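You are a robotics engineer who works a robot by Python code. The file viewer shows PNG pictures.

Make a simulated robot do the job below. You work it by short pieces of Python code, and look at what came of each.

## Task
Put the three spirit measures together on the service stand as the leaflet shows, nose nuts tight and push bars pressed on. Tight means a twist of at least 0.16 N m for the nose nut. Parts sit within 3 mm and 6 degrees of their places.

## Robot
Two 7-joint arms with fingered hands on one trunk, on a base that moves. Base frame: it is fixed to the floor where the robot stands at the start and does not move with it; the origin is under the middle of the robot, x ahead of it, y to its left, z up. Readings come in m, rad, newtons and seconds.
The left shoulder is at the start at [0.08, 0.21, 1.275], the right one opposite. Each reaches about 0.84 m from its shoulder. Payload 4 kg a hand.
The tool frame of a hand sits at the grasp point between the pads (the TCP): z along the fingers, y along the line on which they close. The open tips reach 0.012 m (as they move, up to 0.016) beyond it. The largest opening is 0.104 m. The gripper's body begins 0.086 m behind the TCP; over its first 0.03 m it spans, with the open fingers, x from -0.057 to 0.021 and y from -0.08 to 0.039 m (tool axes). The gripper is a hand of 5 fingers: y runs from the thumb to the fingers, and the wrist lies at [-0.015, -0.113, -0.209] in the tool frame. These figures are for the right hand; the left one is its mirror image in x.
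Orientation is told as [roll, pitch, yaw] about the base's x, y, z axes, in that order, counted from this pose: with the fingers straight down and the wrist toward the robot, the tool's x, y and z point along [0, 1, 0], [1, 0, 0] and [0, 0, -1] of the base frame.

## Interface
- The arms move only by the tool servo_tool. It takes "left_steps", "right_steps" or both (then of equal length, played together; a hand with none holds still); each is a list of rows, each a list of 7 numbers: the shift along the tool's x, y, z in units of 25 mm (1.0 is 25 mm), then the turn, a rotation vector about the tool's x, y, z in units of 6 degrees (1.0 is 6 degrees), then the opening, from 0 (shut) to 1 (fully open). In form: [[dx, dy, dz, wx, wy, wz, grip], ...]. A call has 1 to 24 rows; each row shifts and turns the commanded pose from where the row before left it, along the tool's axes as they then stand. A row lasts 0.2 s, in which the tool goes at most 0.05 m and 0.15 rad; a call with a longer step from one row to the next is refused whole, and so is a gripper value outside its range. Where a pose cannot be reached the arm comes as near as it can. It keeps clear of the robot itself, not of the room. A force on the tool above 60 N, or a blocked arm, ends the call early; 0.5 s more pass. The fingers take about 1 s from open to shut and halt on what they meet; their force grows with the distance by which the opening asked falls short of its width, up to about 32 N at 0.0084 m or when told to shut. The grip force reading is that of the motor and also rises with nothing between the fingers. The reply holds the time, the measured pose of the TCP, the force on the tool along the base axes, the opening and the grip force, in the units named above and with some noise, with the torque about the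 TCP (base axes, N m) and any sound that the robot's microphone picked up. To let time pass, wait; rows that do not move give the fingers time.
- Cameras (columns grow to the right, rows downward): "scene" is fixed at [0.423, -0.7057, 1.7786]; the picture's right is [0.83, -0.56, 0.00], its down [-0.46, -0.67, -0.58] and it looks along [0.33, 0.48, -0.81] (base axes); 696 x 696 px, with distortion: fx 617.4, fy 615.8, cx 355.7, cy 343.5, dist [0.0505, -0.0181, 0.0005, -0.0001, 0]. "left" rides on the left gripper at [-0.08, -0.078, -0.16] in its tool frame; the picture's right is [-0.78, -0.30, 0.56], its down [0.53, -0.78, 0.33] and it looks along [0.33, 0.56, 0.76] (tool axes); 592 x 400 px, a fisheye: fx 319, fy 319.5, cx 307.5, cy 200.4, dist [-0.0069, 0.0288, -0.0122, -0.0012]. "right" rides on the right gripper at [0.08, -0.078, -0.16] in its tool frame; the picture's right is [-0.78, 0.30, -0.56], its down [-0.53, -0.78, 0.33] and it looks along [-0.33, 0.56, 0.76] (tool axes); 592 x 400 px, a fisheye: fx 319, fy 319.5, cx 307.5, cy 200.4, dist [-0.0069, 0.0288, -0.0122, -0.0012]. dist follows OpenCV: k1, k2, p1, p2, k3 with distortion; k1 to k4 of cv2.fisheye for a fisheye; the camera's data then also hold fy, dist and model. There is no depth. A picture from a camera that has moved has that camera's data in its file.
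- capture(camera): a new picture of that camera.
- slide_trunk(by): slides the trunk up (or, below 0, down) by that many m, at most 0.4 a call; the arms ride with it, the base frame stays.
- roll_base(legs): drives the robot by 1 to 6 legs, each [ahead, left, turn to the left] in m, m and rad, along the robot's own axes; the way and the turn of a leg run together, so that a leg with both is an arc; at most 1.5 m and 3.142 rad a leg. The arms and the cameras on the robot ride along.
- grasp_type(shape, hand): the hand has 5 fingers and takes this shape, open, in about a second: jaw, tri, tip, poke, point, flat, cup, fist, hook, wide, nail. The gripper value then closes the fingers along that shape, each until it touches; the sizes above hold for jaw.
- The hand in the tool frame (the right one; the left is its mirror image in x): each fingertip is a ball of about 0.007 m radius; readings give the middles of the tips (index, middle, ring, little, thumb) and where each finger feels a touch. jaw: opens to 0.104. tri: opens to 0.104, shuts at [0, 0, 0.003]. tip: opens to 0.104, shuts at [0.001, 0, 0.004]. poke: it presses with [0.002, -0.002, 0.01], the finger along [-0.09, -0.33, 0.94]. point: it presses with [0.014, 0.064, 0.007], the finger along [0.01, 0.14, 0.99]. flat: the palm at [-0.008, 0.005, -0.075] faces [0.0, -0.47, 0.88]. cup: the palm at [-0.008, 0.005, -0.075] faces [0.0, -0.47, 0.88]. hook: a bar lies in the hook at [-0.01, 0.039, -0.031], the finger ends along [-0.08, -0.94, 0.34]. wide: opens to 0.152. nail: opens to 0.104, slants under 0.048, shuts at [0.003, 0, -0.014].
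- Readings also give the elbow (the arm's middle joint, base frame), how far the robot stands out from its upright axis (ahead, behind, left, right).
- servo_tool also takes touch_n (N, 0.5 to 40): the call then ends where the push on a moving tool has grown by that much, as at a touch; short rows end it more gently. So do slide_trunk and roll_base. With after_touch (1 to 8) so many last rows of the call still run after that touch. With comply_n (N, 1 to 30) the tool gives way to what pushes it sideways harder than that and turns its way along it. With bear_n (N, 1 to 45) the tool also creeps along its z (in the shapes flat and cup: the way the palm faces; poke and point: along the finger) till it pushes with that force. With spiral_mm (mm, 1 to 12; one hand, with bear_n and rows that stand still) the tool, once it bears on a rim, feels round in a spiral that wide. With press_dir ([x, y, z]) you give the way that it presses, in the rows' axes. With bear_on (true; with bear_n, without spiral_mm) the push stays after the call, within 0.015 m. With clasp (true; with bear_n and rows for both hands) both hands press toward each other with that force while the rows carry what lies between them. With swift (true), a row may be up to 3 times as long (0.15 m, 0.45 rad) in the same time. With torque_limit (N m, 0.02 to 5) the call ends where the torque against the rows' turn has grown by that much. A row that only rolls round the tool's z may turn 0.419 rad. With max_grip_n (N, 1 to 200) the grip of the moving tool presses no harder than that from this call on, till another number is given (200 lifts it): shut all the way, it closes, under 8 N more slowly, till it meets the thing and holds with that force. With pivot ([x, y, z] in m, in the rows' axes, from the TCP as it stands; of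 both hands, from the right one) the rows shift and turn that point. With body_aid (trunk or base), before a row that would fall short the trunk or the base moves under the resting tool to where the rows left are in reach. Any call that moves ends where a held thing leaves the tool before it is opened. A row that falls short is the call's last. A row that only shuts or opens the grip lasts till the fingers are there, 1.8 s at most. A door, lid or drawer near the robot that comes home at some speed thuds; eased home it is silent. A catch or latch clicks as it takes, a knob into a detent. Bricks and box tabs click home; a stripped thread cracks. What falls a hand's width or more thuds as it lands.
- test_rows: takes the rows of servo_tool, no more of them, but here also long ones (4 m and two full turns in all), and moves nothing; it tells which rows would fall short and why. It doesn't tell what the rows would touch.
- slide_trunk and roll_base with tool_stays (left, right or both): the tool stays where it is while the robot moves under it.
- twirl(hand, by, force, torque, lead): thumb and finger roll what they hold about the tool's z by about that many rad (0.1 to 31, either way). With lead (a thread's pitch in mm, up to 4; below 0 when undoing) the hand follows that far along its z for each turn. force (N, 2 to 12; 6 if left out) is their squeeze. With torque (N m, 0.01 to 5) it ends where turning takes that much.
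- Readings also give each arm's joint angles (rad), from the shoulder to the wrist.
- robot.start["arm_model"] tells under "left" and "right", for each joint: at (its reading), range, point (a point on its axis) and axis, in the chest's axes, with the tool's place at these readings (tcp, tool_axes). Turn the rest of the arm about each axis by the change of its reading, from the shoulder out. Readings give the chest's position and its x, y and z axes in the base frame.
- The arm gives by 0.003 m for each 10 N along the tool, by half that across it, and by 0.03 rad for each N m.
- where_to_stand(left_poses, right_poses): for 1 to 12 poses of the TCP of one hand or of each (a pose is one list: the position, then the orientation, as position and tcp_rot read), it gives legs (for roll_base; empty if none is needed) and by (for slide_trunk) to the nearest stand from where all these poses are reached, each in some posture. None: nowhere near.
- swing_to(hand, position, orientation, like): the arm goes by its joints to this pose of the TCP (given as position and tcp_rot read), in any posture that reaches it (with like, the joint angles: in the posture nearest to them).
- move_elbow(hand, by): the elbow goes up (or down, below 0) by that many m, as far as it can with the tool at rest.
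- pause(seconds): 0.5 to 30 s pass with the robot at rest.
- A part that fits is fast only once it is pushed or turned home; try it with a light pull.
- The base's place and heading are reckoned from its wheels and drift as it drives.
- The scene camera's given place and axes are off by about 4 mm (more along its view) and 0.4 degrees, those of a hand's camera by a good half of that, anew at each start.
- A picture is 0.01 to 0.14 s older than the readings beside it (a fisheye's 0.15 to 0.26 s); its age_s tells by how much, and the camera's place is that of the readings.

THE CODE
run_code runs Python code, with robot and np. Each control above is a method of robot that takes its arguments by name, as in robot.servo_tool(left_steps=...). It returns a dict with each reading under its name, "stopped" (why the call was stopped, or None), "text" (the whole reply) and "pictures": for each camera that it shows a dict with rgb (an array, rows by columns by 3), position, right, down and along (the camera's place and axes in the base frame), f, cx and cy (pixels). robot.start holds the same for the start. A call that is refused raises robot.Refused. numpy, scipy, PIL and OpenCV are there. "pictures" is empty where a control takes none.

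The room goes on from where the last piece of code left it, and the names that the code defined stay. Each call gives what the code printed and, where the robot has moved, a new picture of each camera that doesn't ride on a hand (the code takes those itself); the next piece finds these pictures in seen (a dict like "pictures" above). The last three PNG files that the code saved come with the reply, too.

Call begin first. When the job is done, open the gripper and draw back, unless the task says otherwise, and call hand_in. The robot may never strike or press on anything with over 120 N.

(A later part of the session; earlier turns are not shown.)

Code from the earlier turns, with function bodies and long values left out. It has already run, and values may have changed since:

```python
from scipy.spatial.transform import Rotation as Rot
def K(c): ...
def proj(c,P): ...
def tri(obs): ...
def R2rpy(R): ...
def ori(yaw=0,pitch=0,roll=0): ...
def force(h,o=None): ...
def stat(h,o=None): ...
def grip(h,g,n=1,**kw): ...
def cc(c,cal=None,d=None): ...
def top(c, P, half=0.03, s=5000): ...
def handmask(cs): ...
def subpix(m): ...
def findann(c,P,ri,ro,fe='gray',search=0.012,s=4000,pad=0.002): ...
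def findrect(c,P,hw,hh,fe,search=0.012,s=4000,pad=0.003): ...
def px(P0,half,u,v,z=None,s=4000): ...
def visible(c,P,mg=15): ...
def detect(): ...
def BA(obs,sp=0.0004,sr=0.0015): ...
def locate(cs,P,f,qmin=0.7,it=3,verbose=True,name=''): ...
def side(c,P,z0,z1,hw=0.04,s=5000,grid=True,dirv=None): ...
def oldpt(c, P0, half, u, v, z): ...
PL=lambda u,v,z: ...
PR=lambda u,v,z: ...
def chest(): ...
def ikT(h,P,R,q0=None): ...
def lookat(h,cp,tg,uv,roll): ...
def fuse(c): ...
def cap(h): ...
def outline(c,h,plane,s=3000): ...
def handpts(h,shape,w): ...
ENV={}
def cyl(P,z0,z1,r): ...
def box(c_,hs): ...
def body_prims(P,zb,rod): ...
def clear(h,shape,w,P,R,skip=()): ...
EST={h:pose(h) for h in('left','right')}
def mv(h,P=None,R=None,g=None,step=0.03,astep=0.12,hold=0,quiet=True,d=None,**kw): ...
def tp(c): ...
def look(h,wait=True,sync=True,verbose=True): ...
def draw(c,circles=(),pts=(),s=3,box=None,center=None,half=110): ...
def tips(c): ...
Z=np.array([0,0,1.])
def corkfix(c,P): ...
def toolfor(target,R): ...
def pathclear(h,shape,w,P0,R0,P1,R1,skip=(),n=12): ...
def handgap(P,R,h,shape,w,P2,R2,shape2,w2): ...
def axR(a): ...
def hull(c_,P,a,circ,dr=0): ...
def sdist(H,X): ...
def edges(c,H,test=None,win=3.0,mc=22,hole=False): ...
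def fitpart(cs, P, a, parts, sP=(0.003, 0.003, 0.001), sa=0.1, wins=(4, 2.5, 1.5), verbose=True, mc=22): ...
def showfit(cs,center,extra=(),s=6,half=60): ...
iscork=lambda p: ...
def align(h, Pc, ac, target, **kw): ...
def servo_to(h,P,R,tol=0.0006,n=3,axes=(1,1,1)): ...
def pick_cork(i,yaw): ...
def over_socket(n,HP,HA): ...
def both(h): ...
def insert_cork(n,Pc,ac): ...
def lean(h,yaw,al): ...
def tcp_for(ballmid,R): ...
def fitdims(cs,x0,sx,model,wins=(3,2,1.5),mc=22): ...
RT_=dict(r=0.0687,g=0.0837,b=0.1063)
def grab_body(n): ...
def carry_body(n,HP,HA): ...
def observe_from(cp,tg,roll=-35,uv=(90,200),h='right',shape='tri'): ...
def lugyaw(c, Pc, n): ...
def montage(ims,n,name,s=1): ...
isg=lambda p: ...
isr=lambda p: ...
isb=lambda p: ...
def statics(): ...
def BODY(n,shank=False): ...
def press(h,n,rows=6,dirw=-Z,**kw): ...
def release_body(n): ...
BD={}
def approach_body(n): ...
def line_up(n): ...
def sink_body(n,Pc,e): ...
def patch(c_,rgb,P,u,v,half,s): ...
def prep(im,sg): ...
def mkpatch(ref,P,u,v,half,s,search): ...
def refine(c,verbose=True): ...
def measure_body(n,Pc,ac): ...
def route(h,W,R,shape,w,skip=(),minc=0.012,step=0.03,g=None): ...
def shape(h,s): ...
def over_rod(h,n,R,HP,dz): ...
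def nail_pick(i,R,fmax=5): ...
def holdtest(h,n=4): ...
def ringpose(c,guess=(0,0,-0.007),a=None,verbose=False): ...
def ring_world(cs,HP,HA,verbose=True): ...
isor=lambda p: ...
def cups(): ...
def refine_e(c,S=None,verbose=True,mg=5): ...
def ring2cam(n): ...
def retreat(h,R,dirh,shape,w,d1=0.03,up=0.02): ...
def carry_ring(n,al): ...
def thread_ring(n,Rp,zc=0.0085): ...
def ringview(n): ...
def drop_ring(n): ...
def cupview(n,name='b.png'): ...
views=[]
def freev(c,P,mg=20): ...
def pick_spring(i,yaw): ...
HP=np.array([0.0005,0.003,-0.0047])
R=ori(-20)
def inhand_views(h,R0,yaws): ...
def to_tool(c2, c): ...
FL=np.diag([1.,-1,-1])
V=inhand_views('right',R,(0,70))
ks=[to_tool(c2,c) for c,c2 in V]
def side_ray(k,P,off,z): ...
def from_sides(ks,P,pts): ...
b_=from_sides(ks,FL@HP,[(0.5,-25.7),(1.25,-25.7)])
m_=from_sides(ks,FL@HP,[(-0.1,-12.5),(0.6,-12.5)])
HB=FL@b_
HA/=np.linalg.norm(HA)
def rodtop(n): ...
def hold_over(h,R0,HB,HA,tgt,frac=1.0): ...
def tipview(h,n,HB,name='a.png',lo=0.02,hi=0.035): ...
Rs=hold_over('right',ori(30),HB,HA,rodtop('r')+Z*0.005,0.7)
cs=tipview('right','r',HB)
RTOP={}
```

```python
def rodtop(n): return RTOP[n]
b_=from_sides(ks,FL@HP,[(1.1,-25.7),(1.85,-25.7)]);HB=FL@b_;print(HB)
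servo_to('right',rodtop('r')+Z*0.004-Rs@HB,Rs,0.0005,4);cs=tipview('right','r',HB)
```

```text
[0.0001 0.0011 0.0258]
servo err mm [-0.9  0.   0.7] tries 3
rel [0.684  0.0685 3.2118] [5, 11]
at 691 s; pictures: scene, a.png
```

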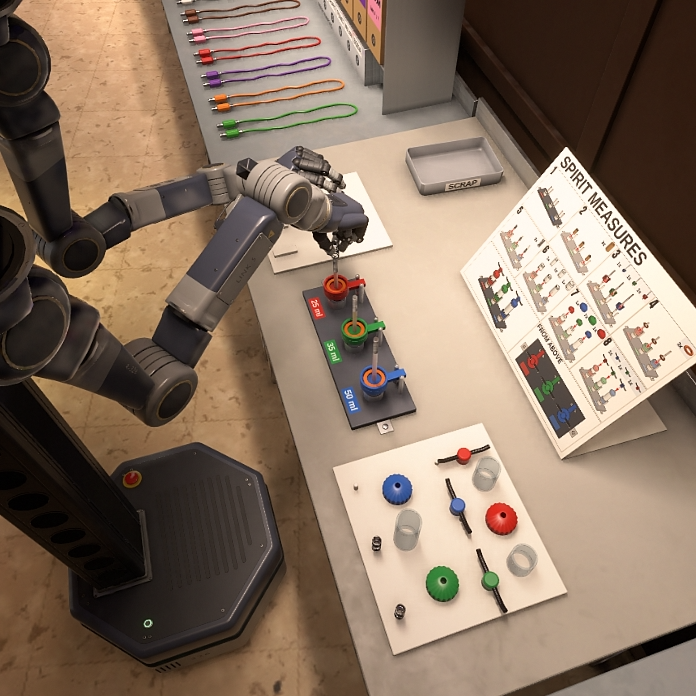

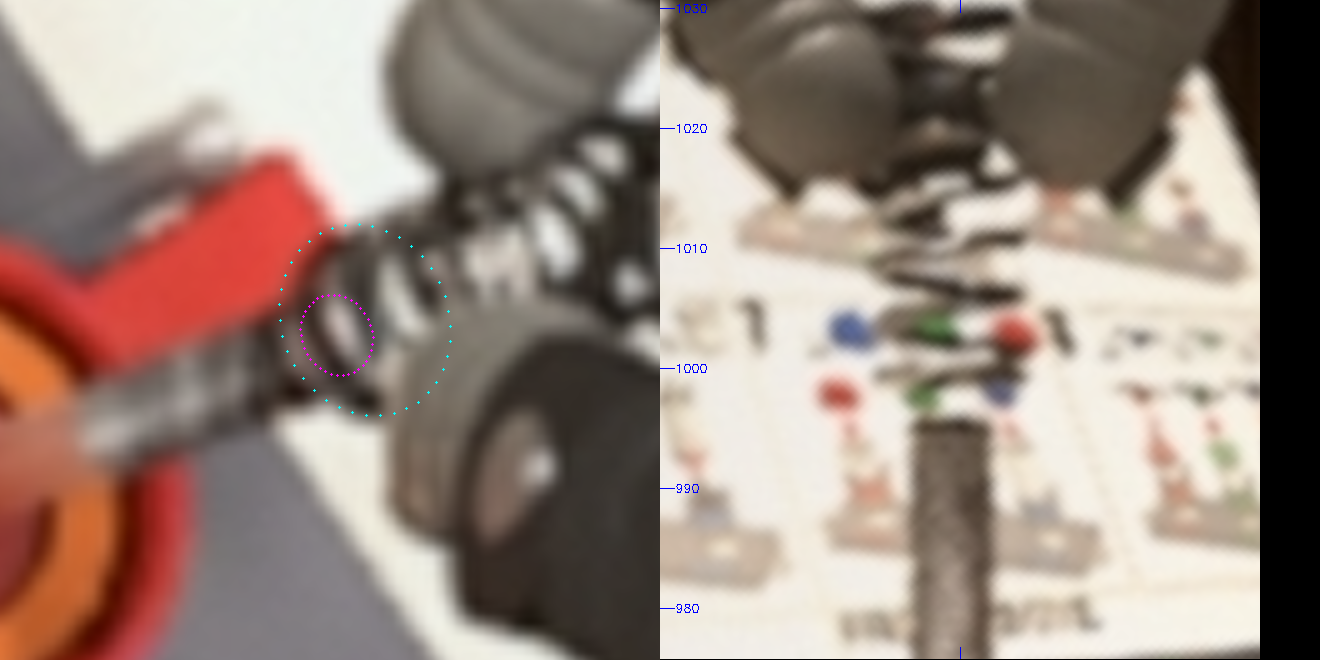

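```python
o=mv('right',d=[-0.0003,0,-0.016],step=0.002,touch_n=1.5,quiet=False);cs=tipview('right','r',HB)
```

```text
right t 693.2 P [0.783  0.1516 1.0078] rpy [ 1.5 -1.8 29.8] F [ 0.1 -0.2  0.2] T [ 0.   -0.01 -0.01] w 0.0053 gf 7.0 stopped: None
    right_touch: [[0.0046, 0.007, 0.0031], [-0.0062, 0.0049, 0.0042], -, -, [0.0003, -0.004, 0.0033]] | right joints allow a turn about the tool's z of: [2.443, -2.443]
    meas-cmd [-2.2 -0.3 -0.8] 0.08
rel [ -0.8314  -0.0189 -13.0689] [4, 11]
at 694 s; pictures: scene, a.png
```

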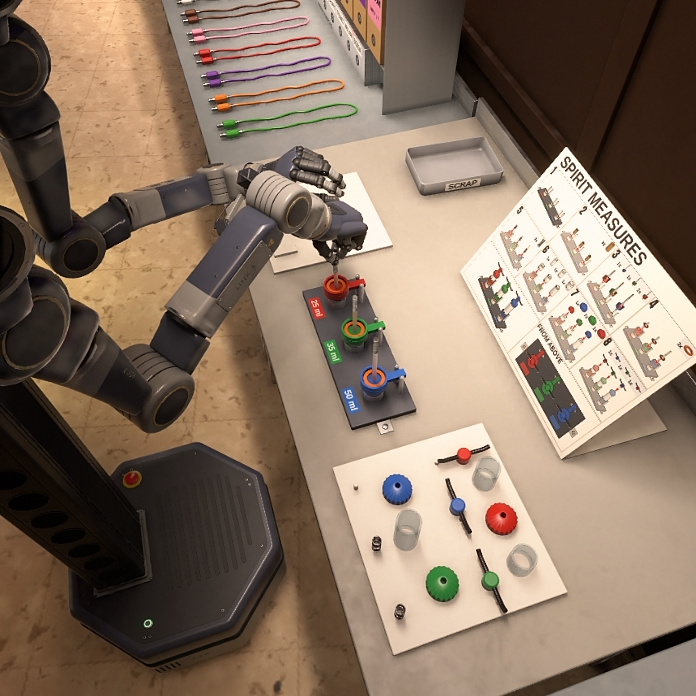

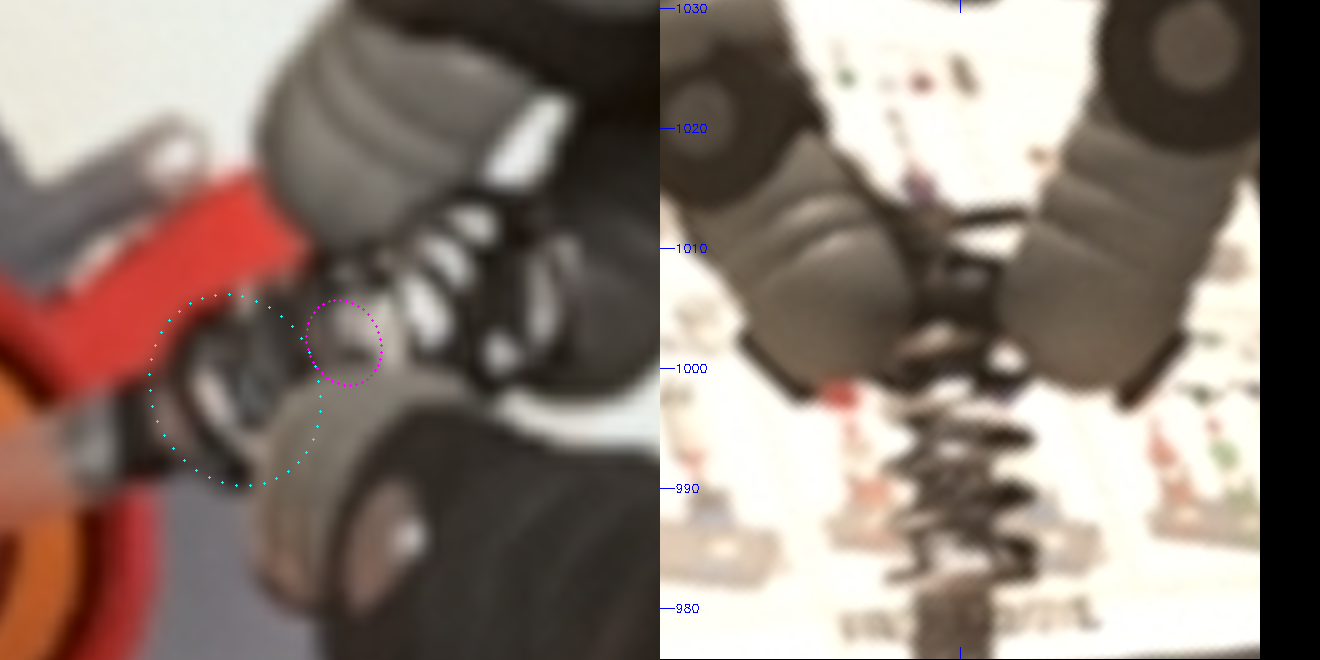

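```python
def slide_down(h,n,R,HB,zend,touch=2.0,seg=0.022):
    while True:
        Pt,Rt=EST[h];B=Pt+Rt@HB;z=max(zend,B[2]-seg);f=np.clip((z-BD[n][0][2])/RT_[n],0,1);xy=BD[n][0][:2]*(1-f)+RTOP[n][:2]*f
        o=mv(h,np.r_[xy,z]-R@HB,R,step=0.004,touch_n=touch);look(h,verbose=False);Pt,Rt=EST[h];B=Pt+Rt@HB;print('at',((B-np.r_[xy,BD[n][0][2]])*1000).round(1),force(h).round(1))
        if o['stopped'] or z==zend:return o
def let_go_spring(n):
    grip('right',0.28,3);P,R=EST['right'];mv('right',d=Z*0.03,step=0.008,touch_n=3);mv('right',[P[0],P[1],RTOP[n][2]+0.03],step=0.015)
    cs=both('right');montage([draw(cs[0],[],s=5,center=BD[n][0]+Z*0.01,half=66),side(cs[1],BD[n][0],0.90,0.98,0.035,8200)],2,'a.png')
    ENV['spr'+n]=[cyl(BD[n][0],0.918,0.95,0.007)]
o=slide_down('right','r',Rs,HB,BD['r'][0][2]-0.006)
if not o['stopped'] or (EST['right'][0]+Rs@HB)[2]<0.925: let_go_spring('r')
```

```text
at [ 0.1  0.7 33.3] [-0.2 -0.6 -0.5]
at [-0.  -0.6 11.6] [0.3 0.1 1.1]
at [-0.2  0.2 -6. ] [ 0.5 -0.1 -0.3]
at 705 s; pictures: scene, a.png
```

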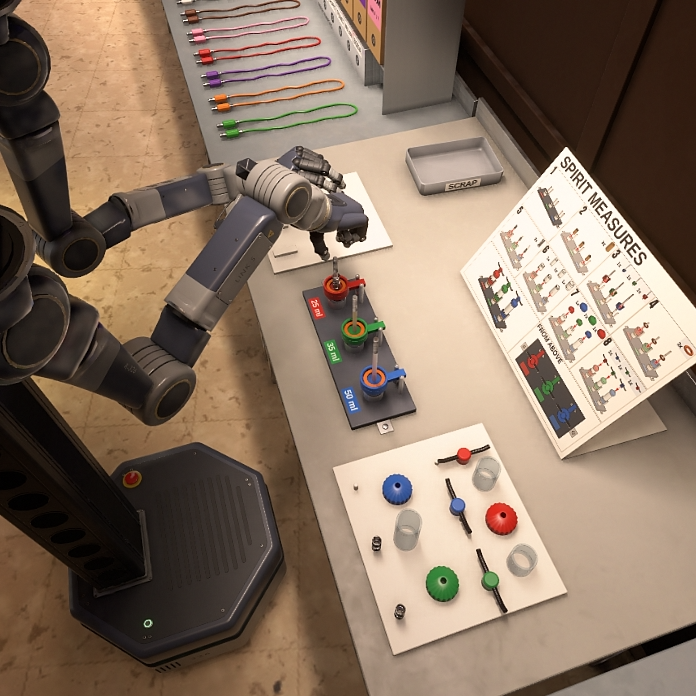

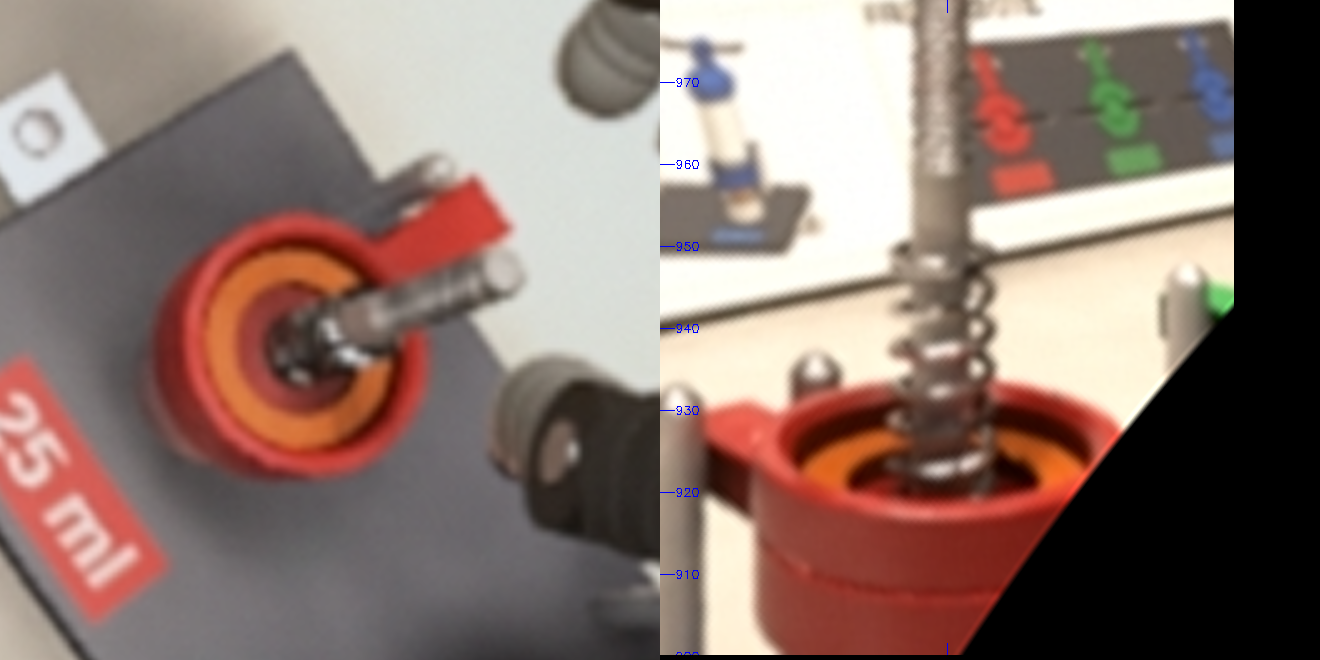

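```python
route('right',[[0.71,0.12,1.06],[0.70,-0.20,1.06],[0.70,-0.36,1.02]],[ori(0),ori(-20),ori(-20)],'tri',0.028)
Po,Ro,pc,g=observe_from([0.62,0.20,1.02],[0.787,0.048,1.01],45,(510,200),h='left')
if pc>0.02: mv('left',Po,Ro,step=0.02);look('left')
HP,HA=pick_spring(2,-20)
o=mv('right',d=Z*0.02,step=0.004,touch_n=4,quiet=False);holdtest('right',2);del ENV['spring2']
def spring_to(n,R0):
    global ks
    y=RTOP[n][1];z=RTOP[n][2]+0.045;P=EST['right'][0];R=ori(-20)
    route('right',[[0.68,P[1],0.95],[0.675,-0.2,0.95],[0.69,y,0.95],[0.70,y,z],[0.76,y,z]],[R0,R,R,R,R],'tri',0.005,minc=0.008,step=0.02)
    V=inhand_views('right',R,(0,70));ks=[to_tool(c2,c) for c,c2 in V]
    montage([side(k,FL@np.array([0,0.002,0]),-0.035,0.02,0.025,12000) for k in ks]+[side(V[1][1],RTOP[n],RTOP[n][2]-0.04,RTOP[n][2]+0.015,0.025,12000)],3,'b.png');print([(c['nlm'],c2['nlm']) for c,c2 in V])
```

```text
route [(0.0224, 'bodyr'), (0.0495, 'bodyb'), (0.0774, 'glassb')]
obs [0.8072 0.1694 1.066 ] (np.float64(0.044), 'bodyr', array([ 0.   , -0.03 , -0.015])) 0.41074002389757586 (np.float64(1.0601167006329798e-05), np.float64(0.7207379750137903))
lm 13 [] d [-0.1 -0.9  0.4 -0.7 -0.1 -0.2] res 0.06
seen pose [0.8059 0.1688 1.0644] [ 38.52 -69.38 -68.25] seen-cmd [-1.2 -0.7 -1.6]
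route [(0.0737, 'spring2'), (0.0132, 'spring2')]
servo err mm [ 0.6  0.9 -0.4] tries 1
servo err mm [ 0.1 -0.1 -0.4] tries 1
fit [ 0.7076 -0.3983  0.8993] tilt deg [-0.2  0.2] dr 0.16 n [[61]] med 0.15
right t 722.8 P [ 0.7061 -0.3979  0.8954] rpy [  0.   -0.1 -20.3] F [-0.  -0.3 -0.7] T [-0.02 -0.01 -0.02] w 0.0031 gf 9.7 stopped: None
    left_mean force: [0.08, -0.06, -0.22] | right_mean force: [0.0, -0.17, -0.01] | right_touch: [[0.006, 0.0057, 0.0039], [-0.0045, 0.0057, 0.0032], -, -, [0.0003, -0.0031, 0.0027]]
[[0.0085, 0.0095, 0.0039], [-0.0097, 0.0103, 0.0044], [-0.025, -0.0059, -0.0638], [-0.0366, -0.0064, -0.0702], [-0.0005, -0.009, 0.0032]]
lm 2 ['hr', 'hg'] d [ 0.2 -0.7 -0.1 -0.3  0.6  0.5] res 0.24
seen pose [ 0.7062 -0.3976  0.8952] [ -0.12  -0.03 -20.27] seen-cmd [ 0.  -0.1  0.3]
fit [ 0.7053 -0.396   0.8993] tilt deg [-5.3  7.5] dr 0.28 n [[41]] med 0.33
right t 724.9 P [ 0.7058 -0.3964  0.9158] rpy [ -0.2  -0.2 -19.7] F [ 0.3 -1.  -0.1] T [-0.   -0.02 -0.03] w 0.0031 gf 9.9 stopped: None
    right_touch: [[0.0056, 0.006, 0.0037], [-0.0061, 0.007, 0.0033], -, -, [-0.0001, -0.0029, 0.0026]] | right joints allow a turn about the tool's z of: [3.491, -1.92]
    meas-cmd [-0.4  1.2  0.6] 0.56
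0.0031 10.2 [[0.0057, 0.0064, 0.004], [-0.0064, 0.0058, 0.003], None, None, [0.0002, -0.003, 0.003]] None
0.0031 9.7 [[0.0061, 0.0062, 0.0037], [-0.006, 0.006, 0.0031], None, None, [-0.0005, -0.003, 0.0028]] None
at 727 s; pictures: scene, a.png
```

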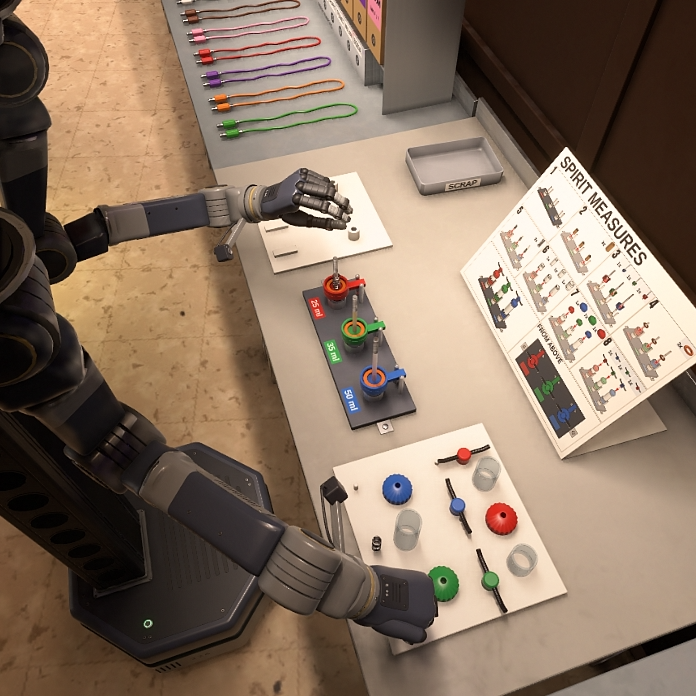

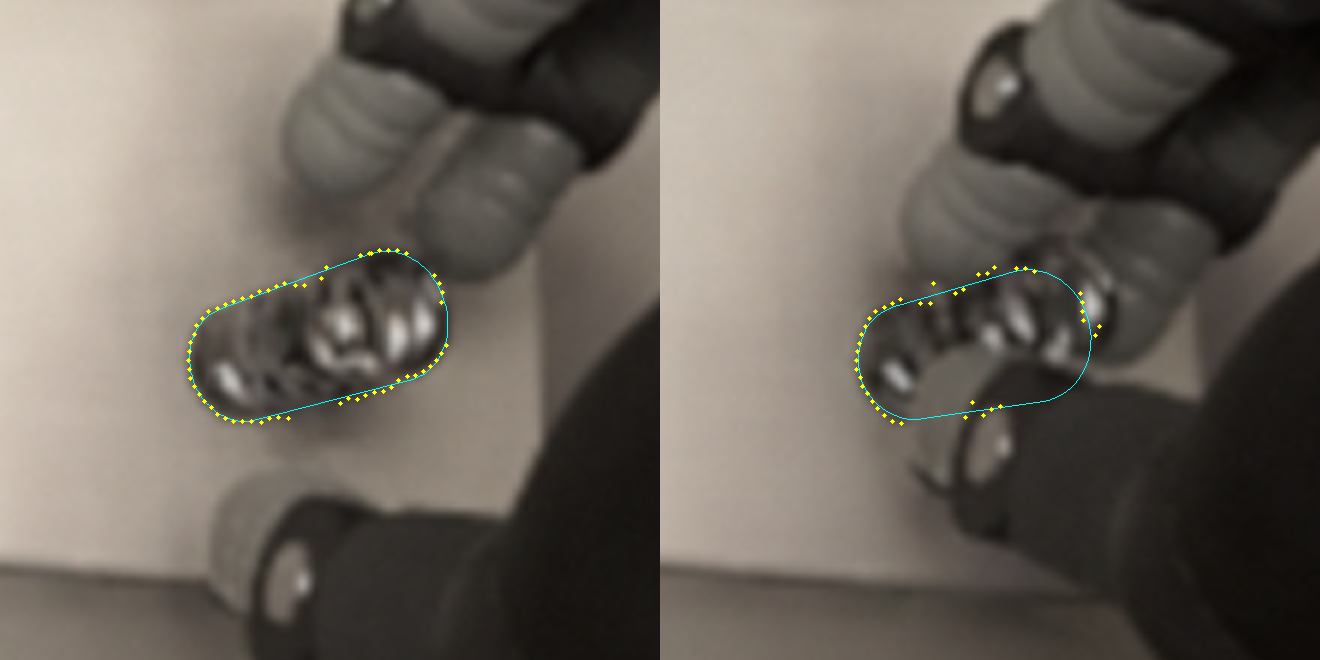

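```python
spring_to('g',ori(-20))
```

```text
route [(0.0372, 'table'), (0.0295, 'glassb'), (0.0495, 'bodyg'), (0.0465, 'bodyg'), (0.0341, 'bodyg')]
[(37, 14), (10, 14)]
at 741 s; pictures: scene, b.png
```

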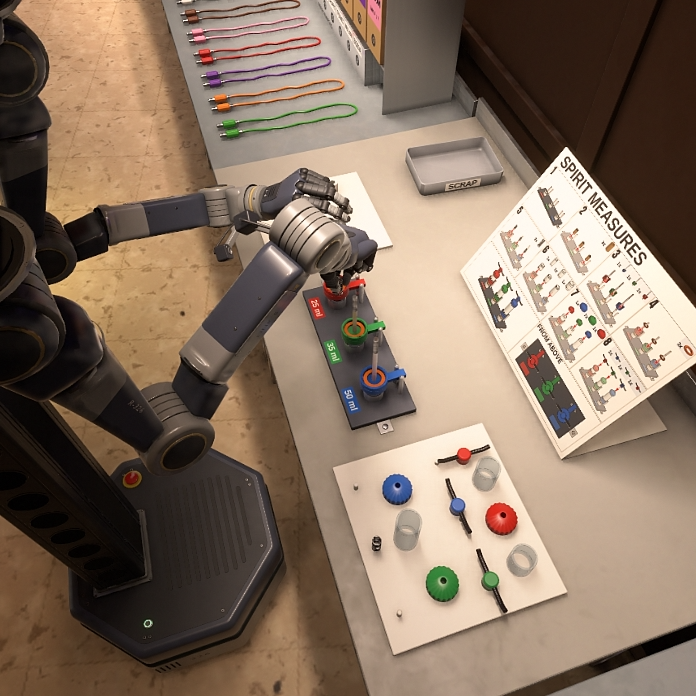

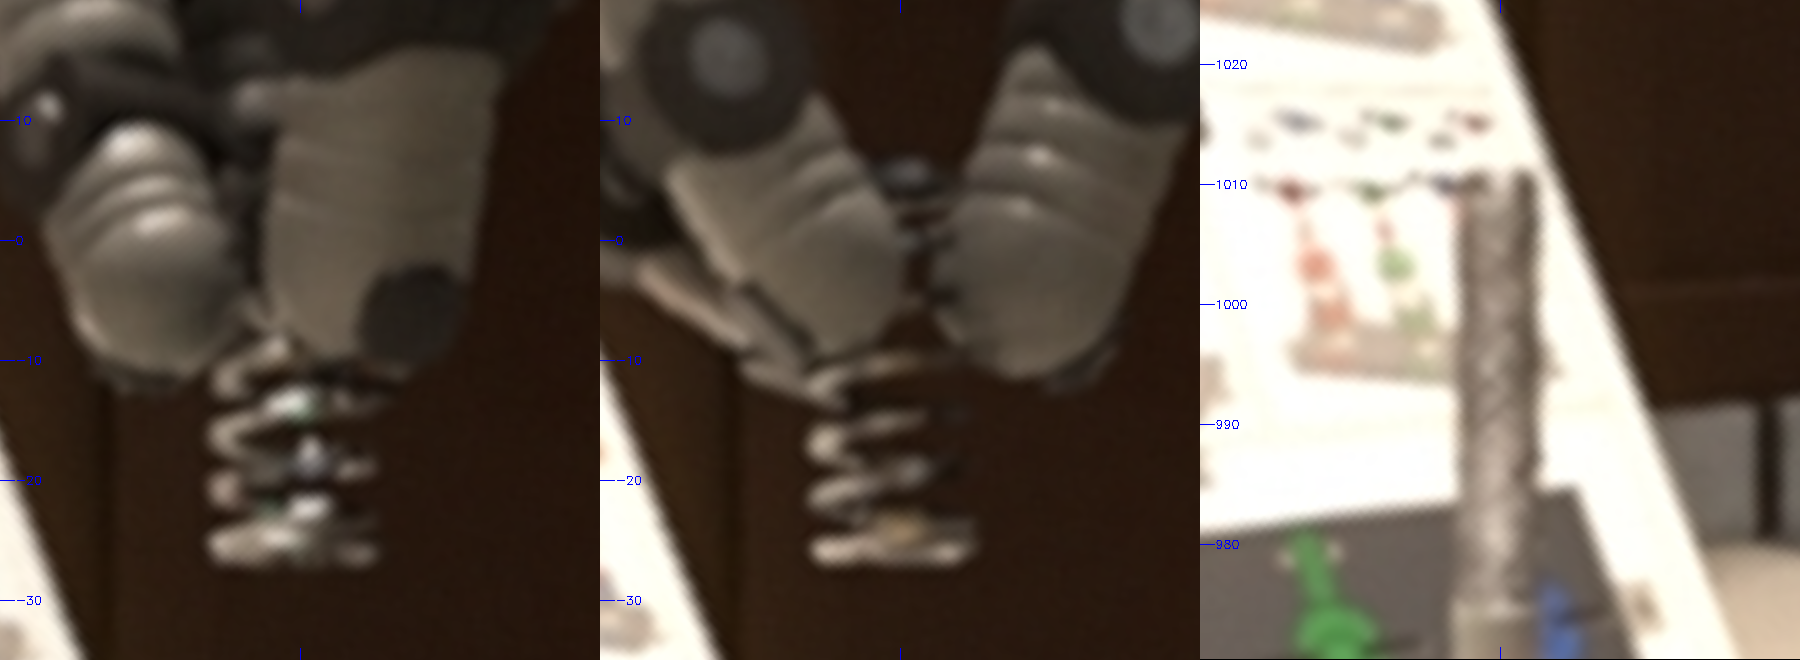

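```python
HB=FL@from_sides(ks,FL@np.array([0,0.002,0]),[(-0.4,-26.5),(-0.4,-26.5)]);HA=np.array([0,0.01,-1.]);print(HB)
Rs=hold_over('right',ori(30),HB,HA,rodtop('g')+Z*0.004,0.7);cs=tipview('right','g',HB)
```

```text
[0.0002 0.0024 0.0265]
servo err mm [-0.4  0.7  0.2] tries 3
rel [ 0.331  -0.7496  3.7692] [11, 14]
at 747 s; pictures: scene, a.png
```

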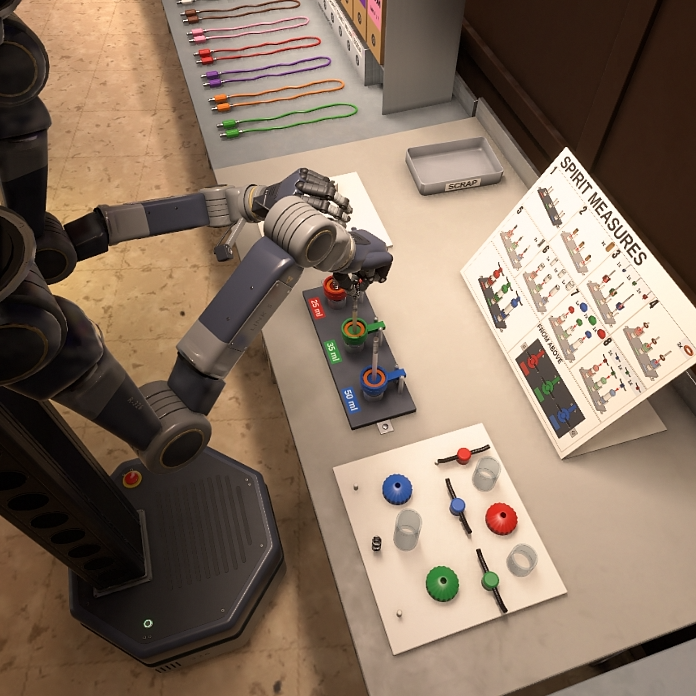

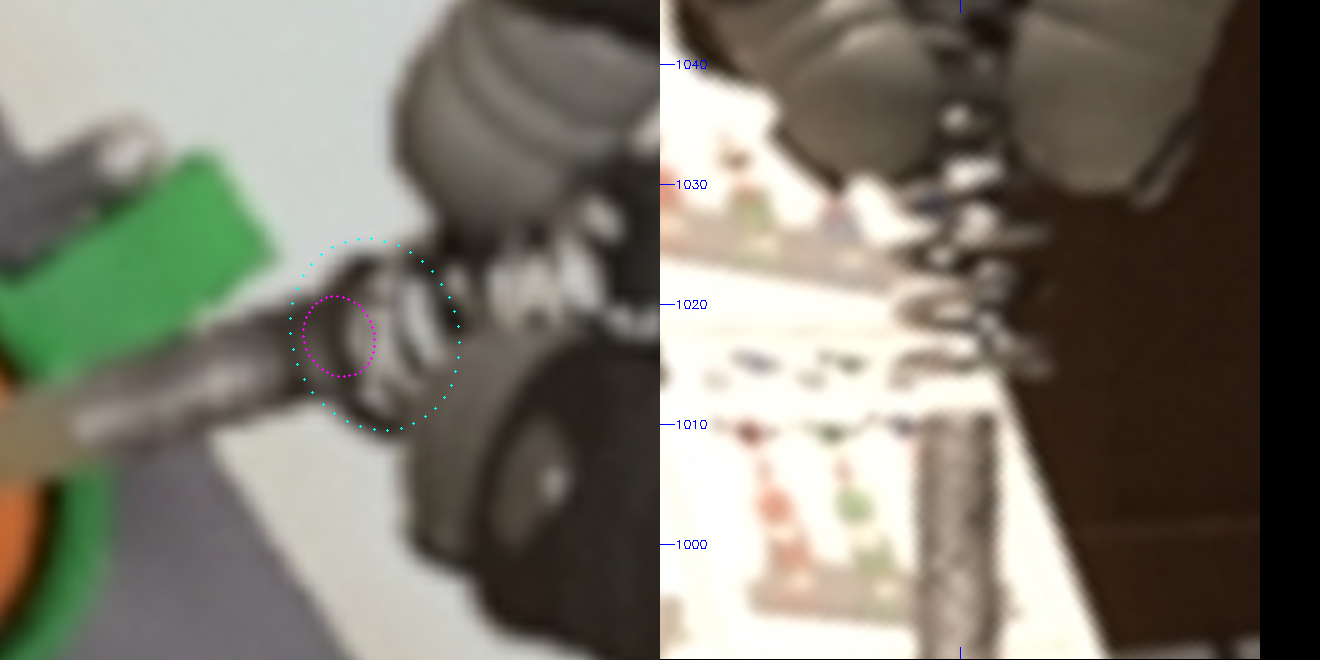

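```python
import inspect
r=mv('right',d=[+0.0005,+0.0009,-0.016],step=0.002,touch_n=1.5)
tipview('right','g',HB)
```

```text
rel [  1.0986   0.9358 -11.3776] [12, 14]
at 749 s; pictures: scene, a.png
```

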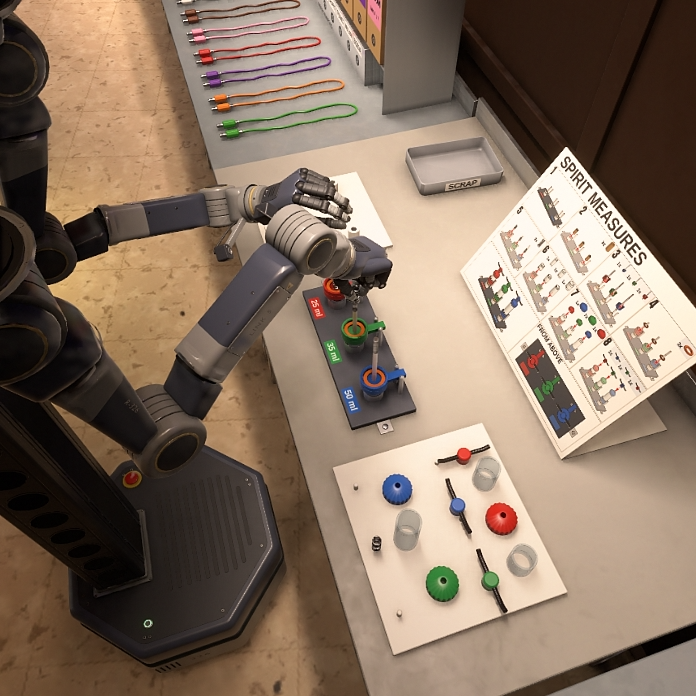

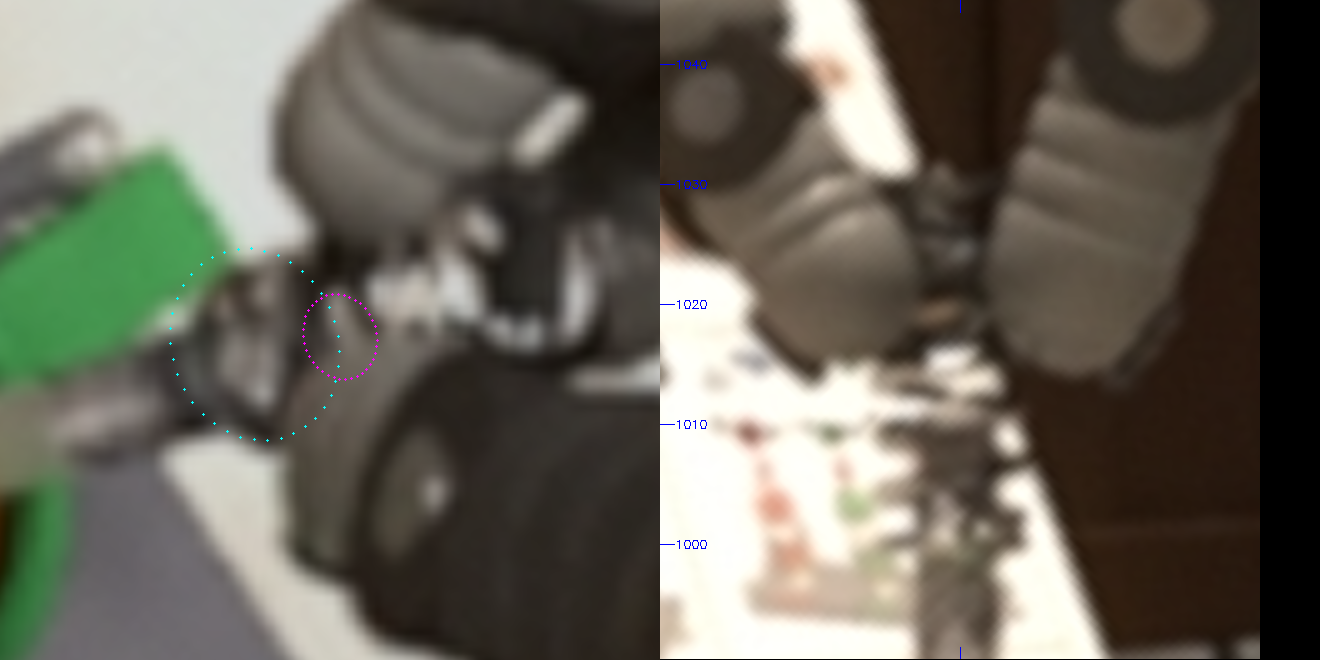

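```python
print(HB,Rs@HB)
o=slide_down('right','g',Rs,HB,BD['g'][0][2]-0.006)
cs=both('right');montage([draw(cs[0],[],s=5,center=BD['g'][0]+Z*0.01,half=66),side(cs[1],BD['g'][0],0.90,1.03,0.05,5000)],2,'a.png')
```

```text
[0.0002 0.0024 0.0265] [ 0.0021  0.0015 -0.0265]
at [ 0.2 -0.4 49.3] [0.1 0.3 0.2]
at [-0.4 -0.2 27.2] [1.1 0.5 0. ]
at [0.4 0.4 5.1] [-0.4 -0.4  0.8]
at [-0.5  0.4 -6.9] [ 0.7  0.2 -0.2]
at 758 s; pictures: scene, a.png
```

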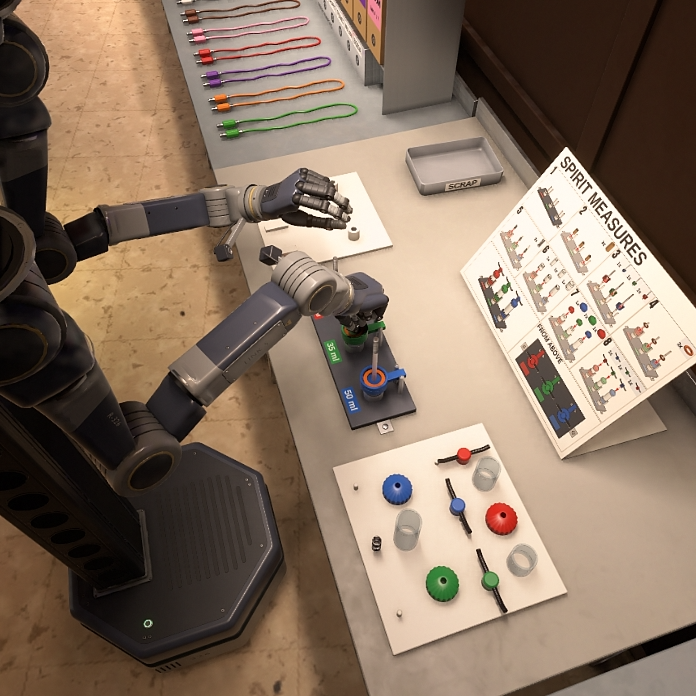

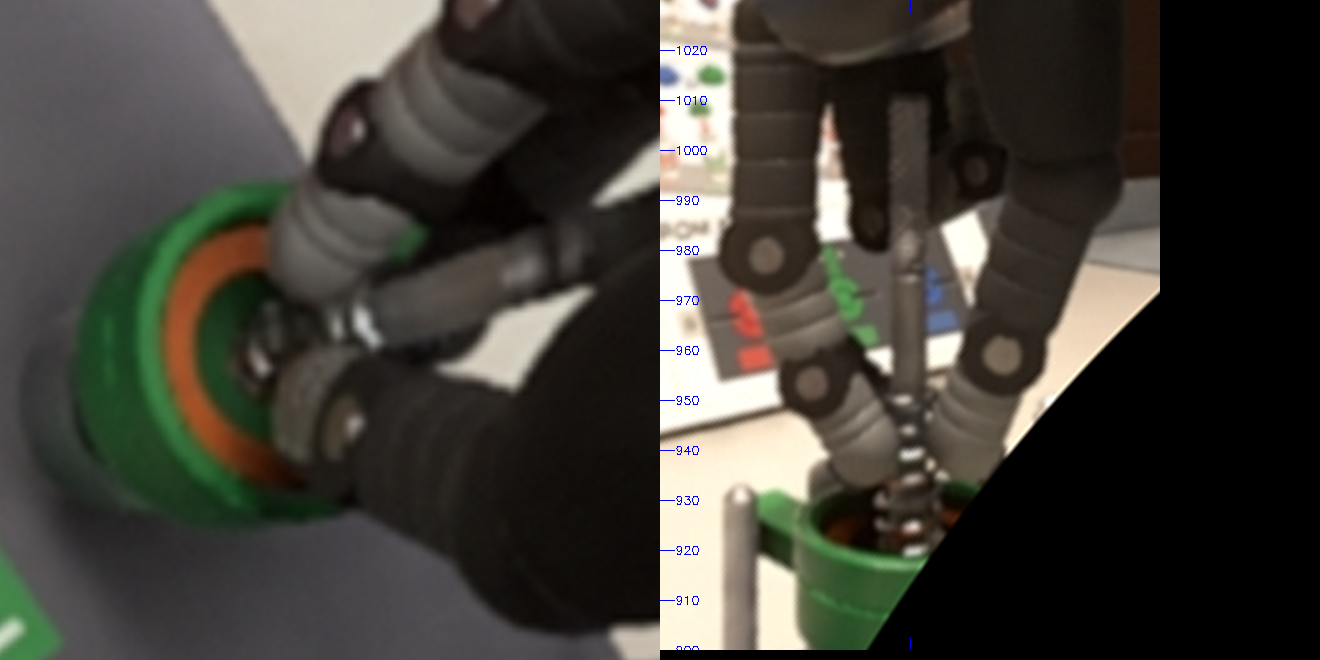

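```python
let_go_spring('g')
print(list(ENV.keys()))
```

```text
['table', 'stand', 'spring1', 'ridges', 'glassr', 'nutr', 'barr', 'glassg', 'nutg', 'barg', 'glassb', 'nutb', 'barb', 'leaflet', 'corkb', 'corkg', 'corkr', 'bodyg', 'bodyr', 'holders', 'bodyb', 'sprr', 'sprg']
at 763 s; pictures: scene, a.png
```

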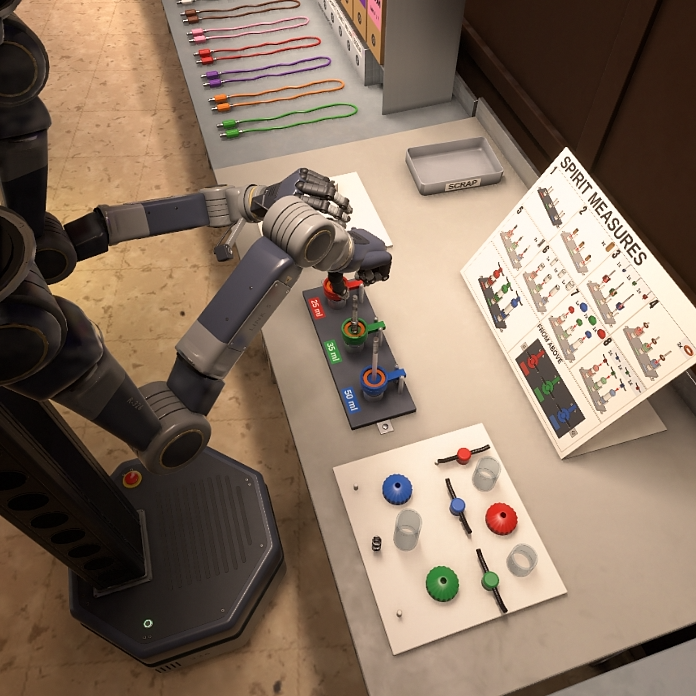

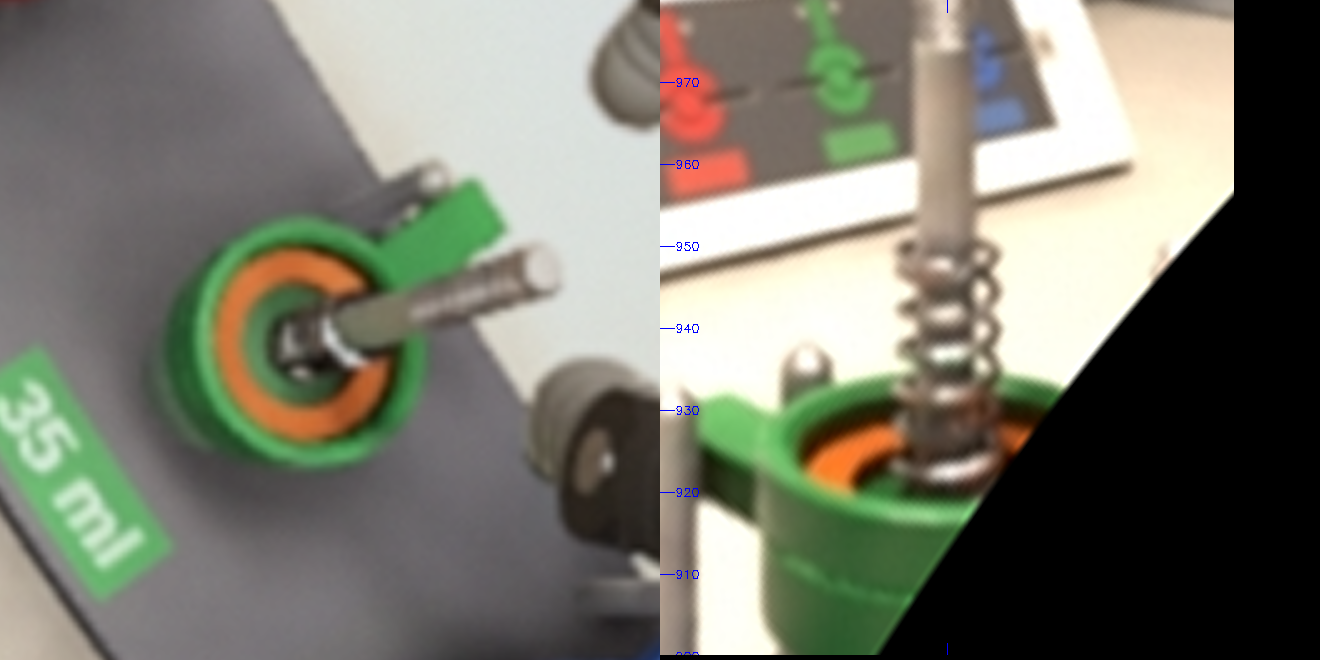

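```python
P=EST['right'][0]
route('right',[[0.76,P[1],1.07],[0.70,-0.1,1.07],[0.70,-0.28,1.02]],[Rs,ori(-40),ori(-100)],'tri',0.026,minc=0.005,step=0.025)
HB0,HA0=pick_spring(1,-100);print(HB0,HA0)
```

```text
route [(0.023, 'bodyg'), (0.043, 'bodyb'), (0.0733, 'glassb')]
route [(0.0397, 'glassb'), (0.0135, 'spring1')]
servo err mm [ 0.5 -0.   0.1] tries 1
servo err mm [0.2 0.  0.7] tries 2
fit [ 0.7059 -0.3031  0.8993] tilt deg [0.  1.9] dr -0.64 n [[40]] med 0.44
right t 779.3 P [ 0.7044 -0.3018  0.8932] rpy [  -0.1   -0.2 -100.1] F [ 0.5  2.1 -0.2] T [-0.02  0.    0.  ] w 0.0021 gf 7.3 stopped: None
    left_mean force: [-0.26, -0.08, 0.0] | right_mean force: [0.42, 1.09, 0.02] | right_touch: [[0.0063, 0.0066, 0.0046], [-0.0041, 0.0038, 0.0043], -, -, [0.0008, -0.005, 0.0038]]
[[0.009, 0.0106, 0.0044], [-0.0075, 0.0063, 0.0043], [-0.0245, -0.0061, -0.064], [-0.0379, -0.0063, -0.0686], [-0.0009, -0.0097, 0.003]]
lm 2 ['hr', 'hg'] d [ 1.5 -0.2  0.6 -0.2  0.3  0.9] res 0.1
seen pose [ 0.7059 -0.3021  0.8939] [  -0.09   -0.16 -100.06] seen-cmd [ 0.1 -0.1  0.2]
fit [ 0.7071 -0.3029  0.8993] tilt deg [2.1 0.3] dr 0.19 n [[20]] med 0.34
[ 0.0012  0.0006 -0.0054] [ 0.0335 -0.0082 -0.9994]
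at 780 s; pictures: scene, a.png
```

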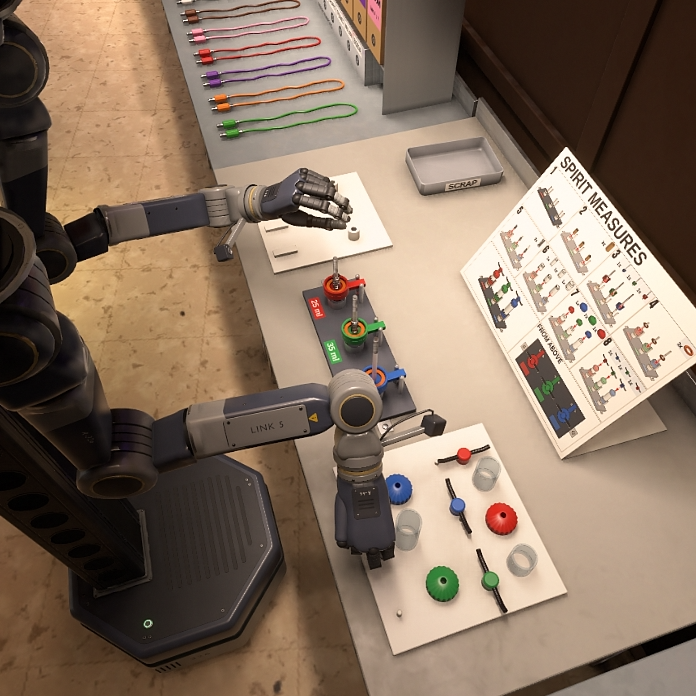

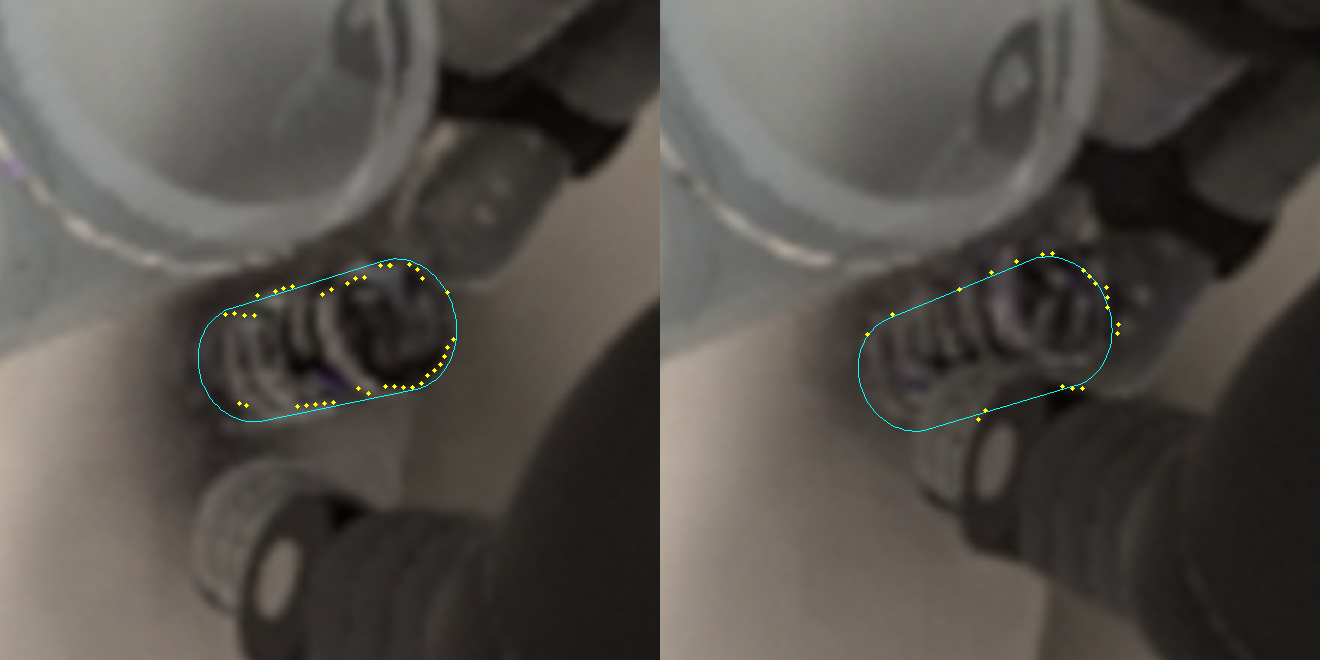

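```python
mv('right',d=Z*0.03,step=0.006,touch_n=4);mv('right',d=Z*0.025,step=0.012);stat('right');del ENV['spring1']
Pl,Rl=EST['left'];print(Pl)
Pn=Pl+np.array([0,-0.105,0.024])
print(pathclear('left','tri',0.02,Pl,Rl,Pl+Z*0.024,Rl),pathclear('left','tri',0.02,Pl+Z*0.024,Rl,Pn,Rl))
for y in (0,70):
    Rr=Rot.from_euler('z',y,degrees=True).as_matrix()@ori(-20)
    print(handgap(Pn,Rl,'left','tri',0.02,np.array([0.76,-0.0574,1.079]),Rr,'tri',0.01),handgap(Pn,Rl,'left','tri',0.02,np.array([0.787,-0.0574,1.0]),Rr,'tri',0.01))
print(np.degrees(R2rpy(Rs)))
```

```text
right t 782.6 P [ 0.705  -0.3033  0.9486] rpy [  -0.1   -0.2 -100.1] F [ 0.   0.2 -0.9] T [-0.01  0.01  0.02] w 0.002 gf 6.8 stopped: None
    right_touch: [[0.0072, 0.0078, 0.0047], [-0.0044, 0.0042, 0.0036], -, -, [0.0019, -0.0045, 0.0046]] | right joints allow a turn about the tool's z of: [2.269, -2.967]
[0.8059 0.1688 1.0644]
(np.float64(0.0423), 'bodyr', array([ 0.   , -0.03 , -0.015])) (np.float64(0.0506), 'bodyg', array([ 0.   , -0.03 , -0.015]))
0.08921471739183615 0.013134824355007728
0.059806455376744706 0.06365770462160981
[ 0.     -0.4011 30.    ]
at 783 s; pictures: scene
```

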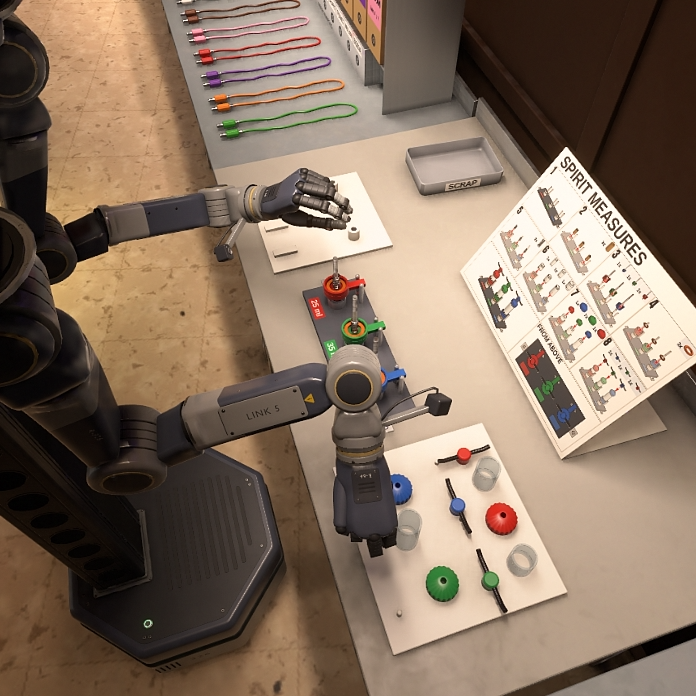

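```python
Pn=Pl+np.array([0,-0.09,0.024])
route('left',[Pl+Z*0.024,Pn],Rl,'tri',0.02)
spring_to('b',ori(-100))
```

```text
route [(0.0423, 'bodyr'), (0.0575, 'bodyr')]
route [(0.0149, 'glassb'), (0.0386, 'glassb'), (0.0487, 'bodyb'), (0.0446, 'bodyb'), (0.0349, 'bodyb')]
[(41, 18), (12, 17)]
at 797 s; pictures: scene, b.png
```

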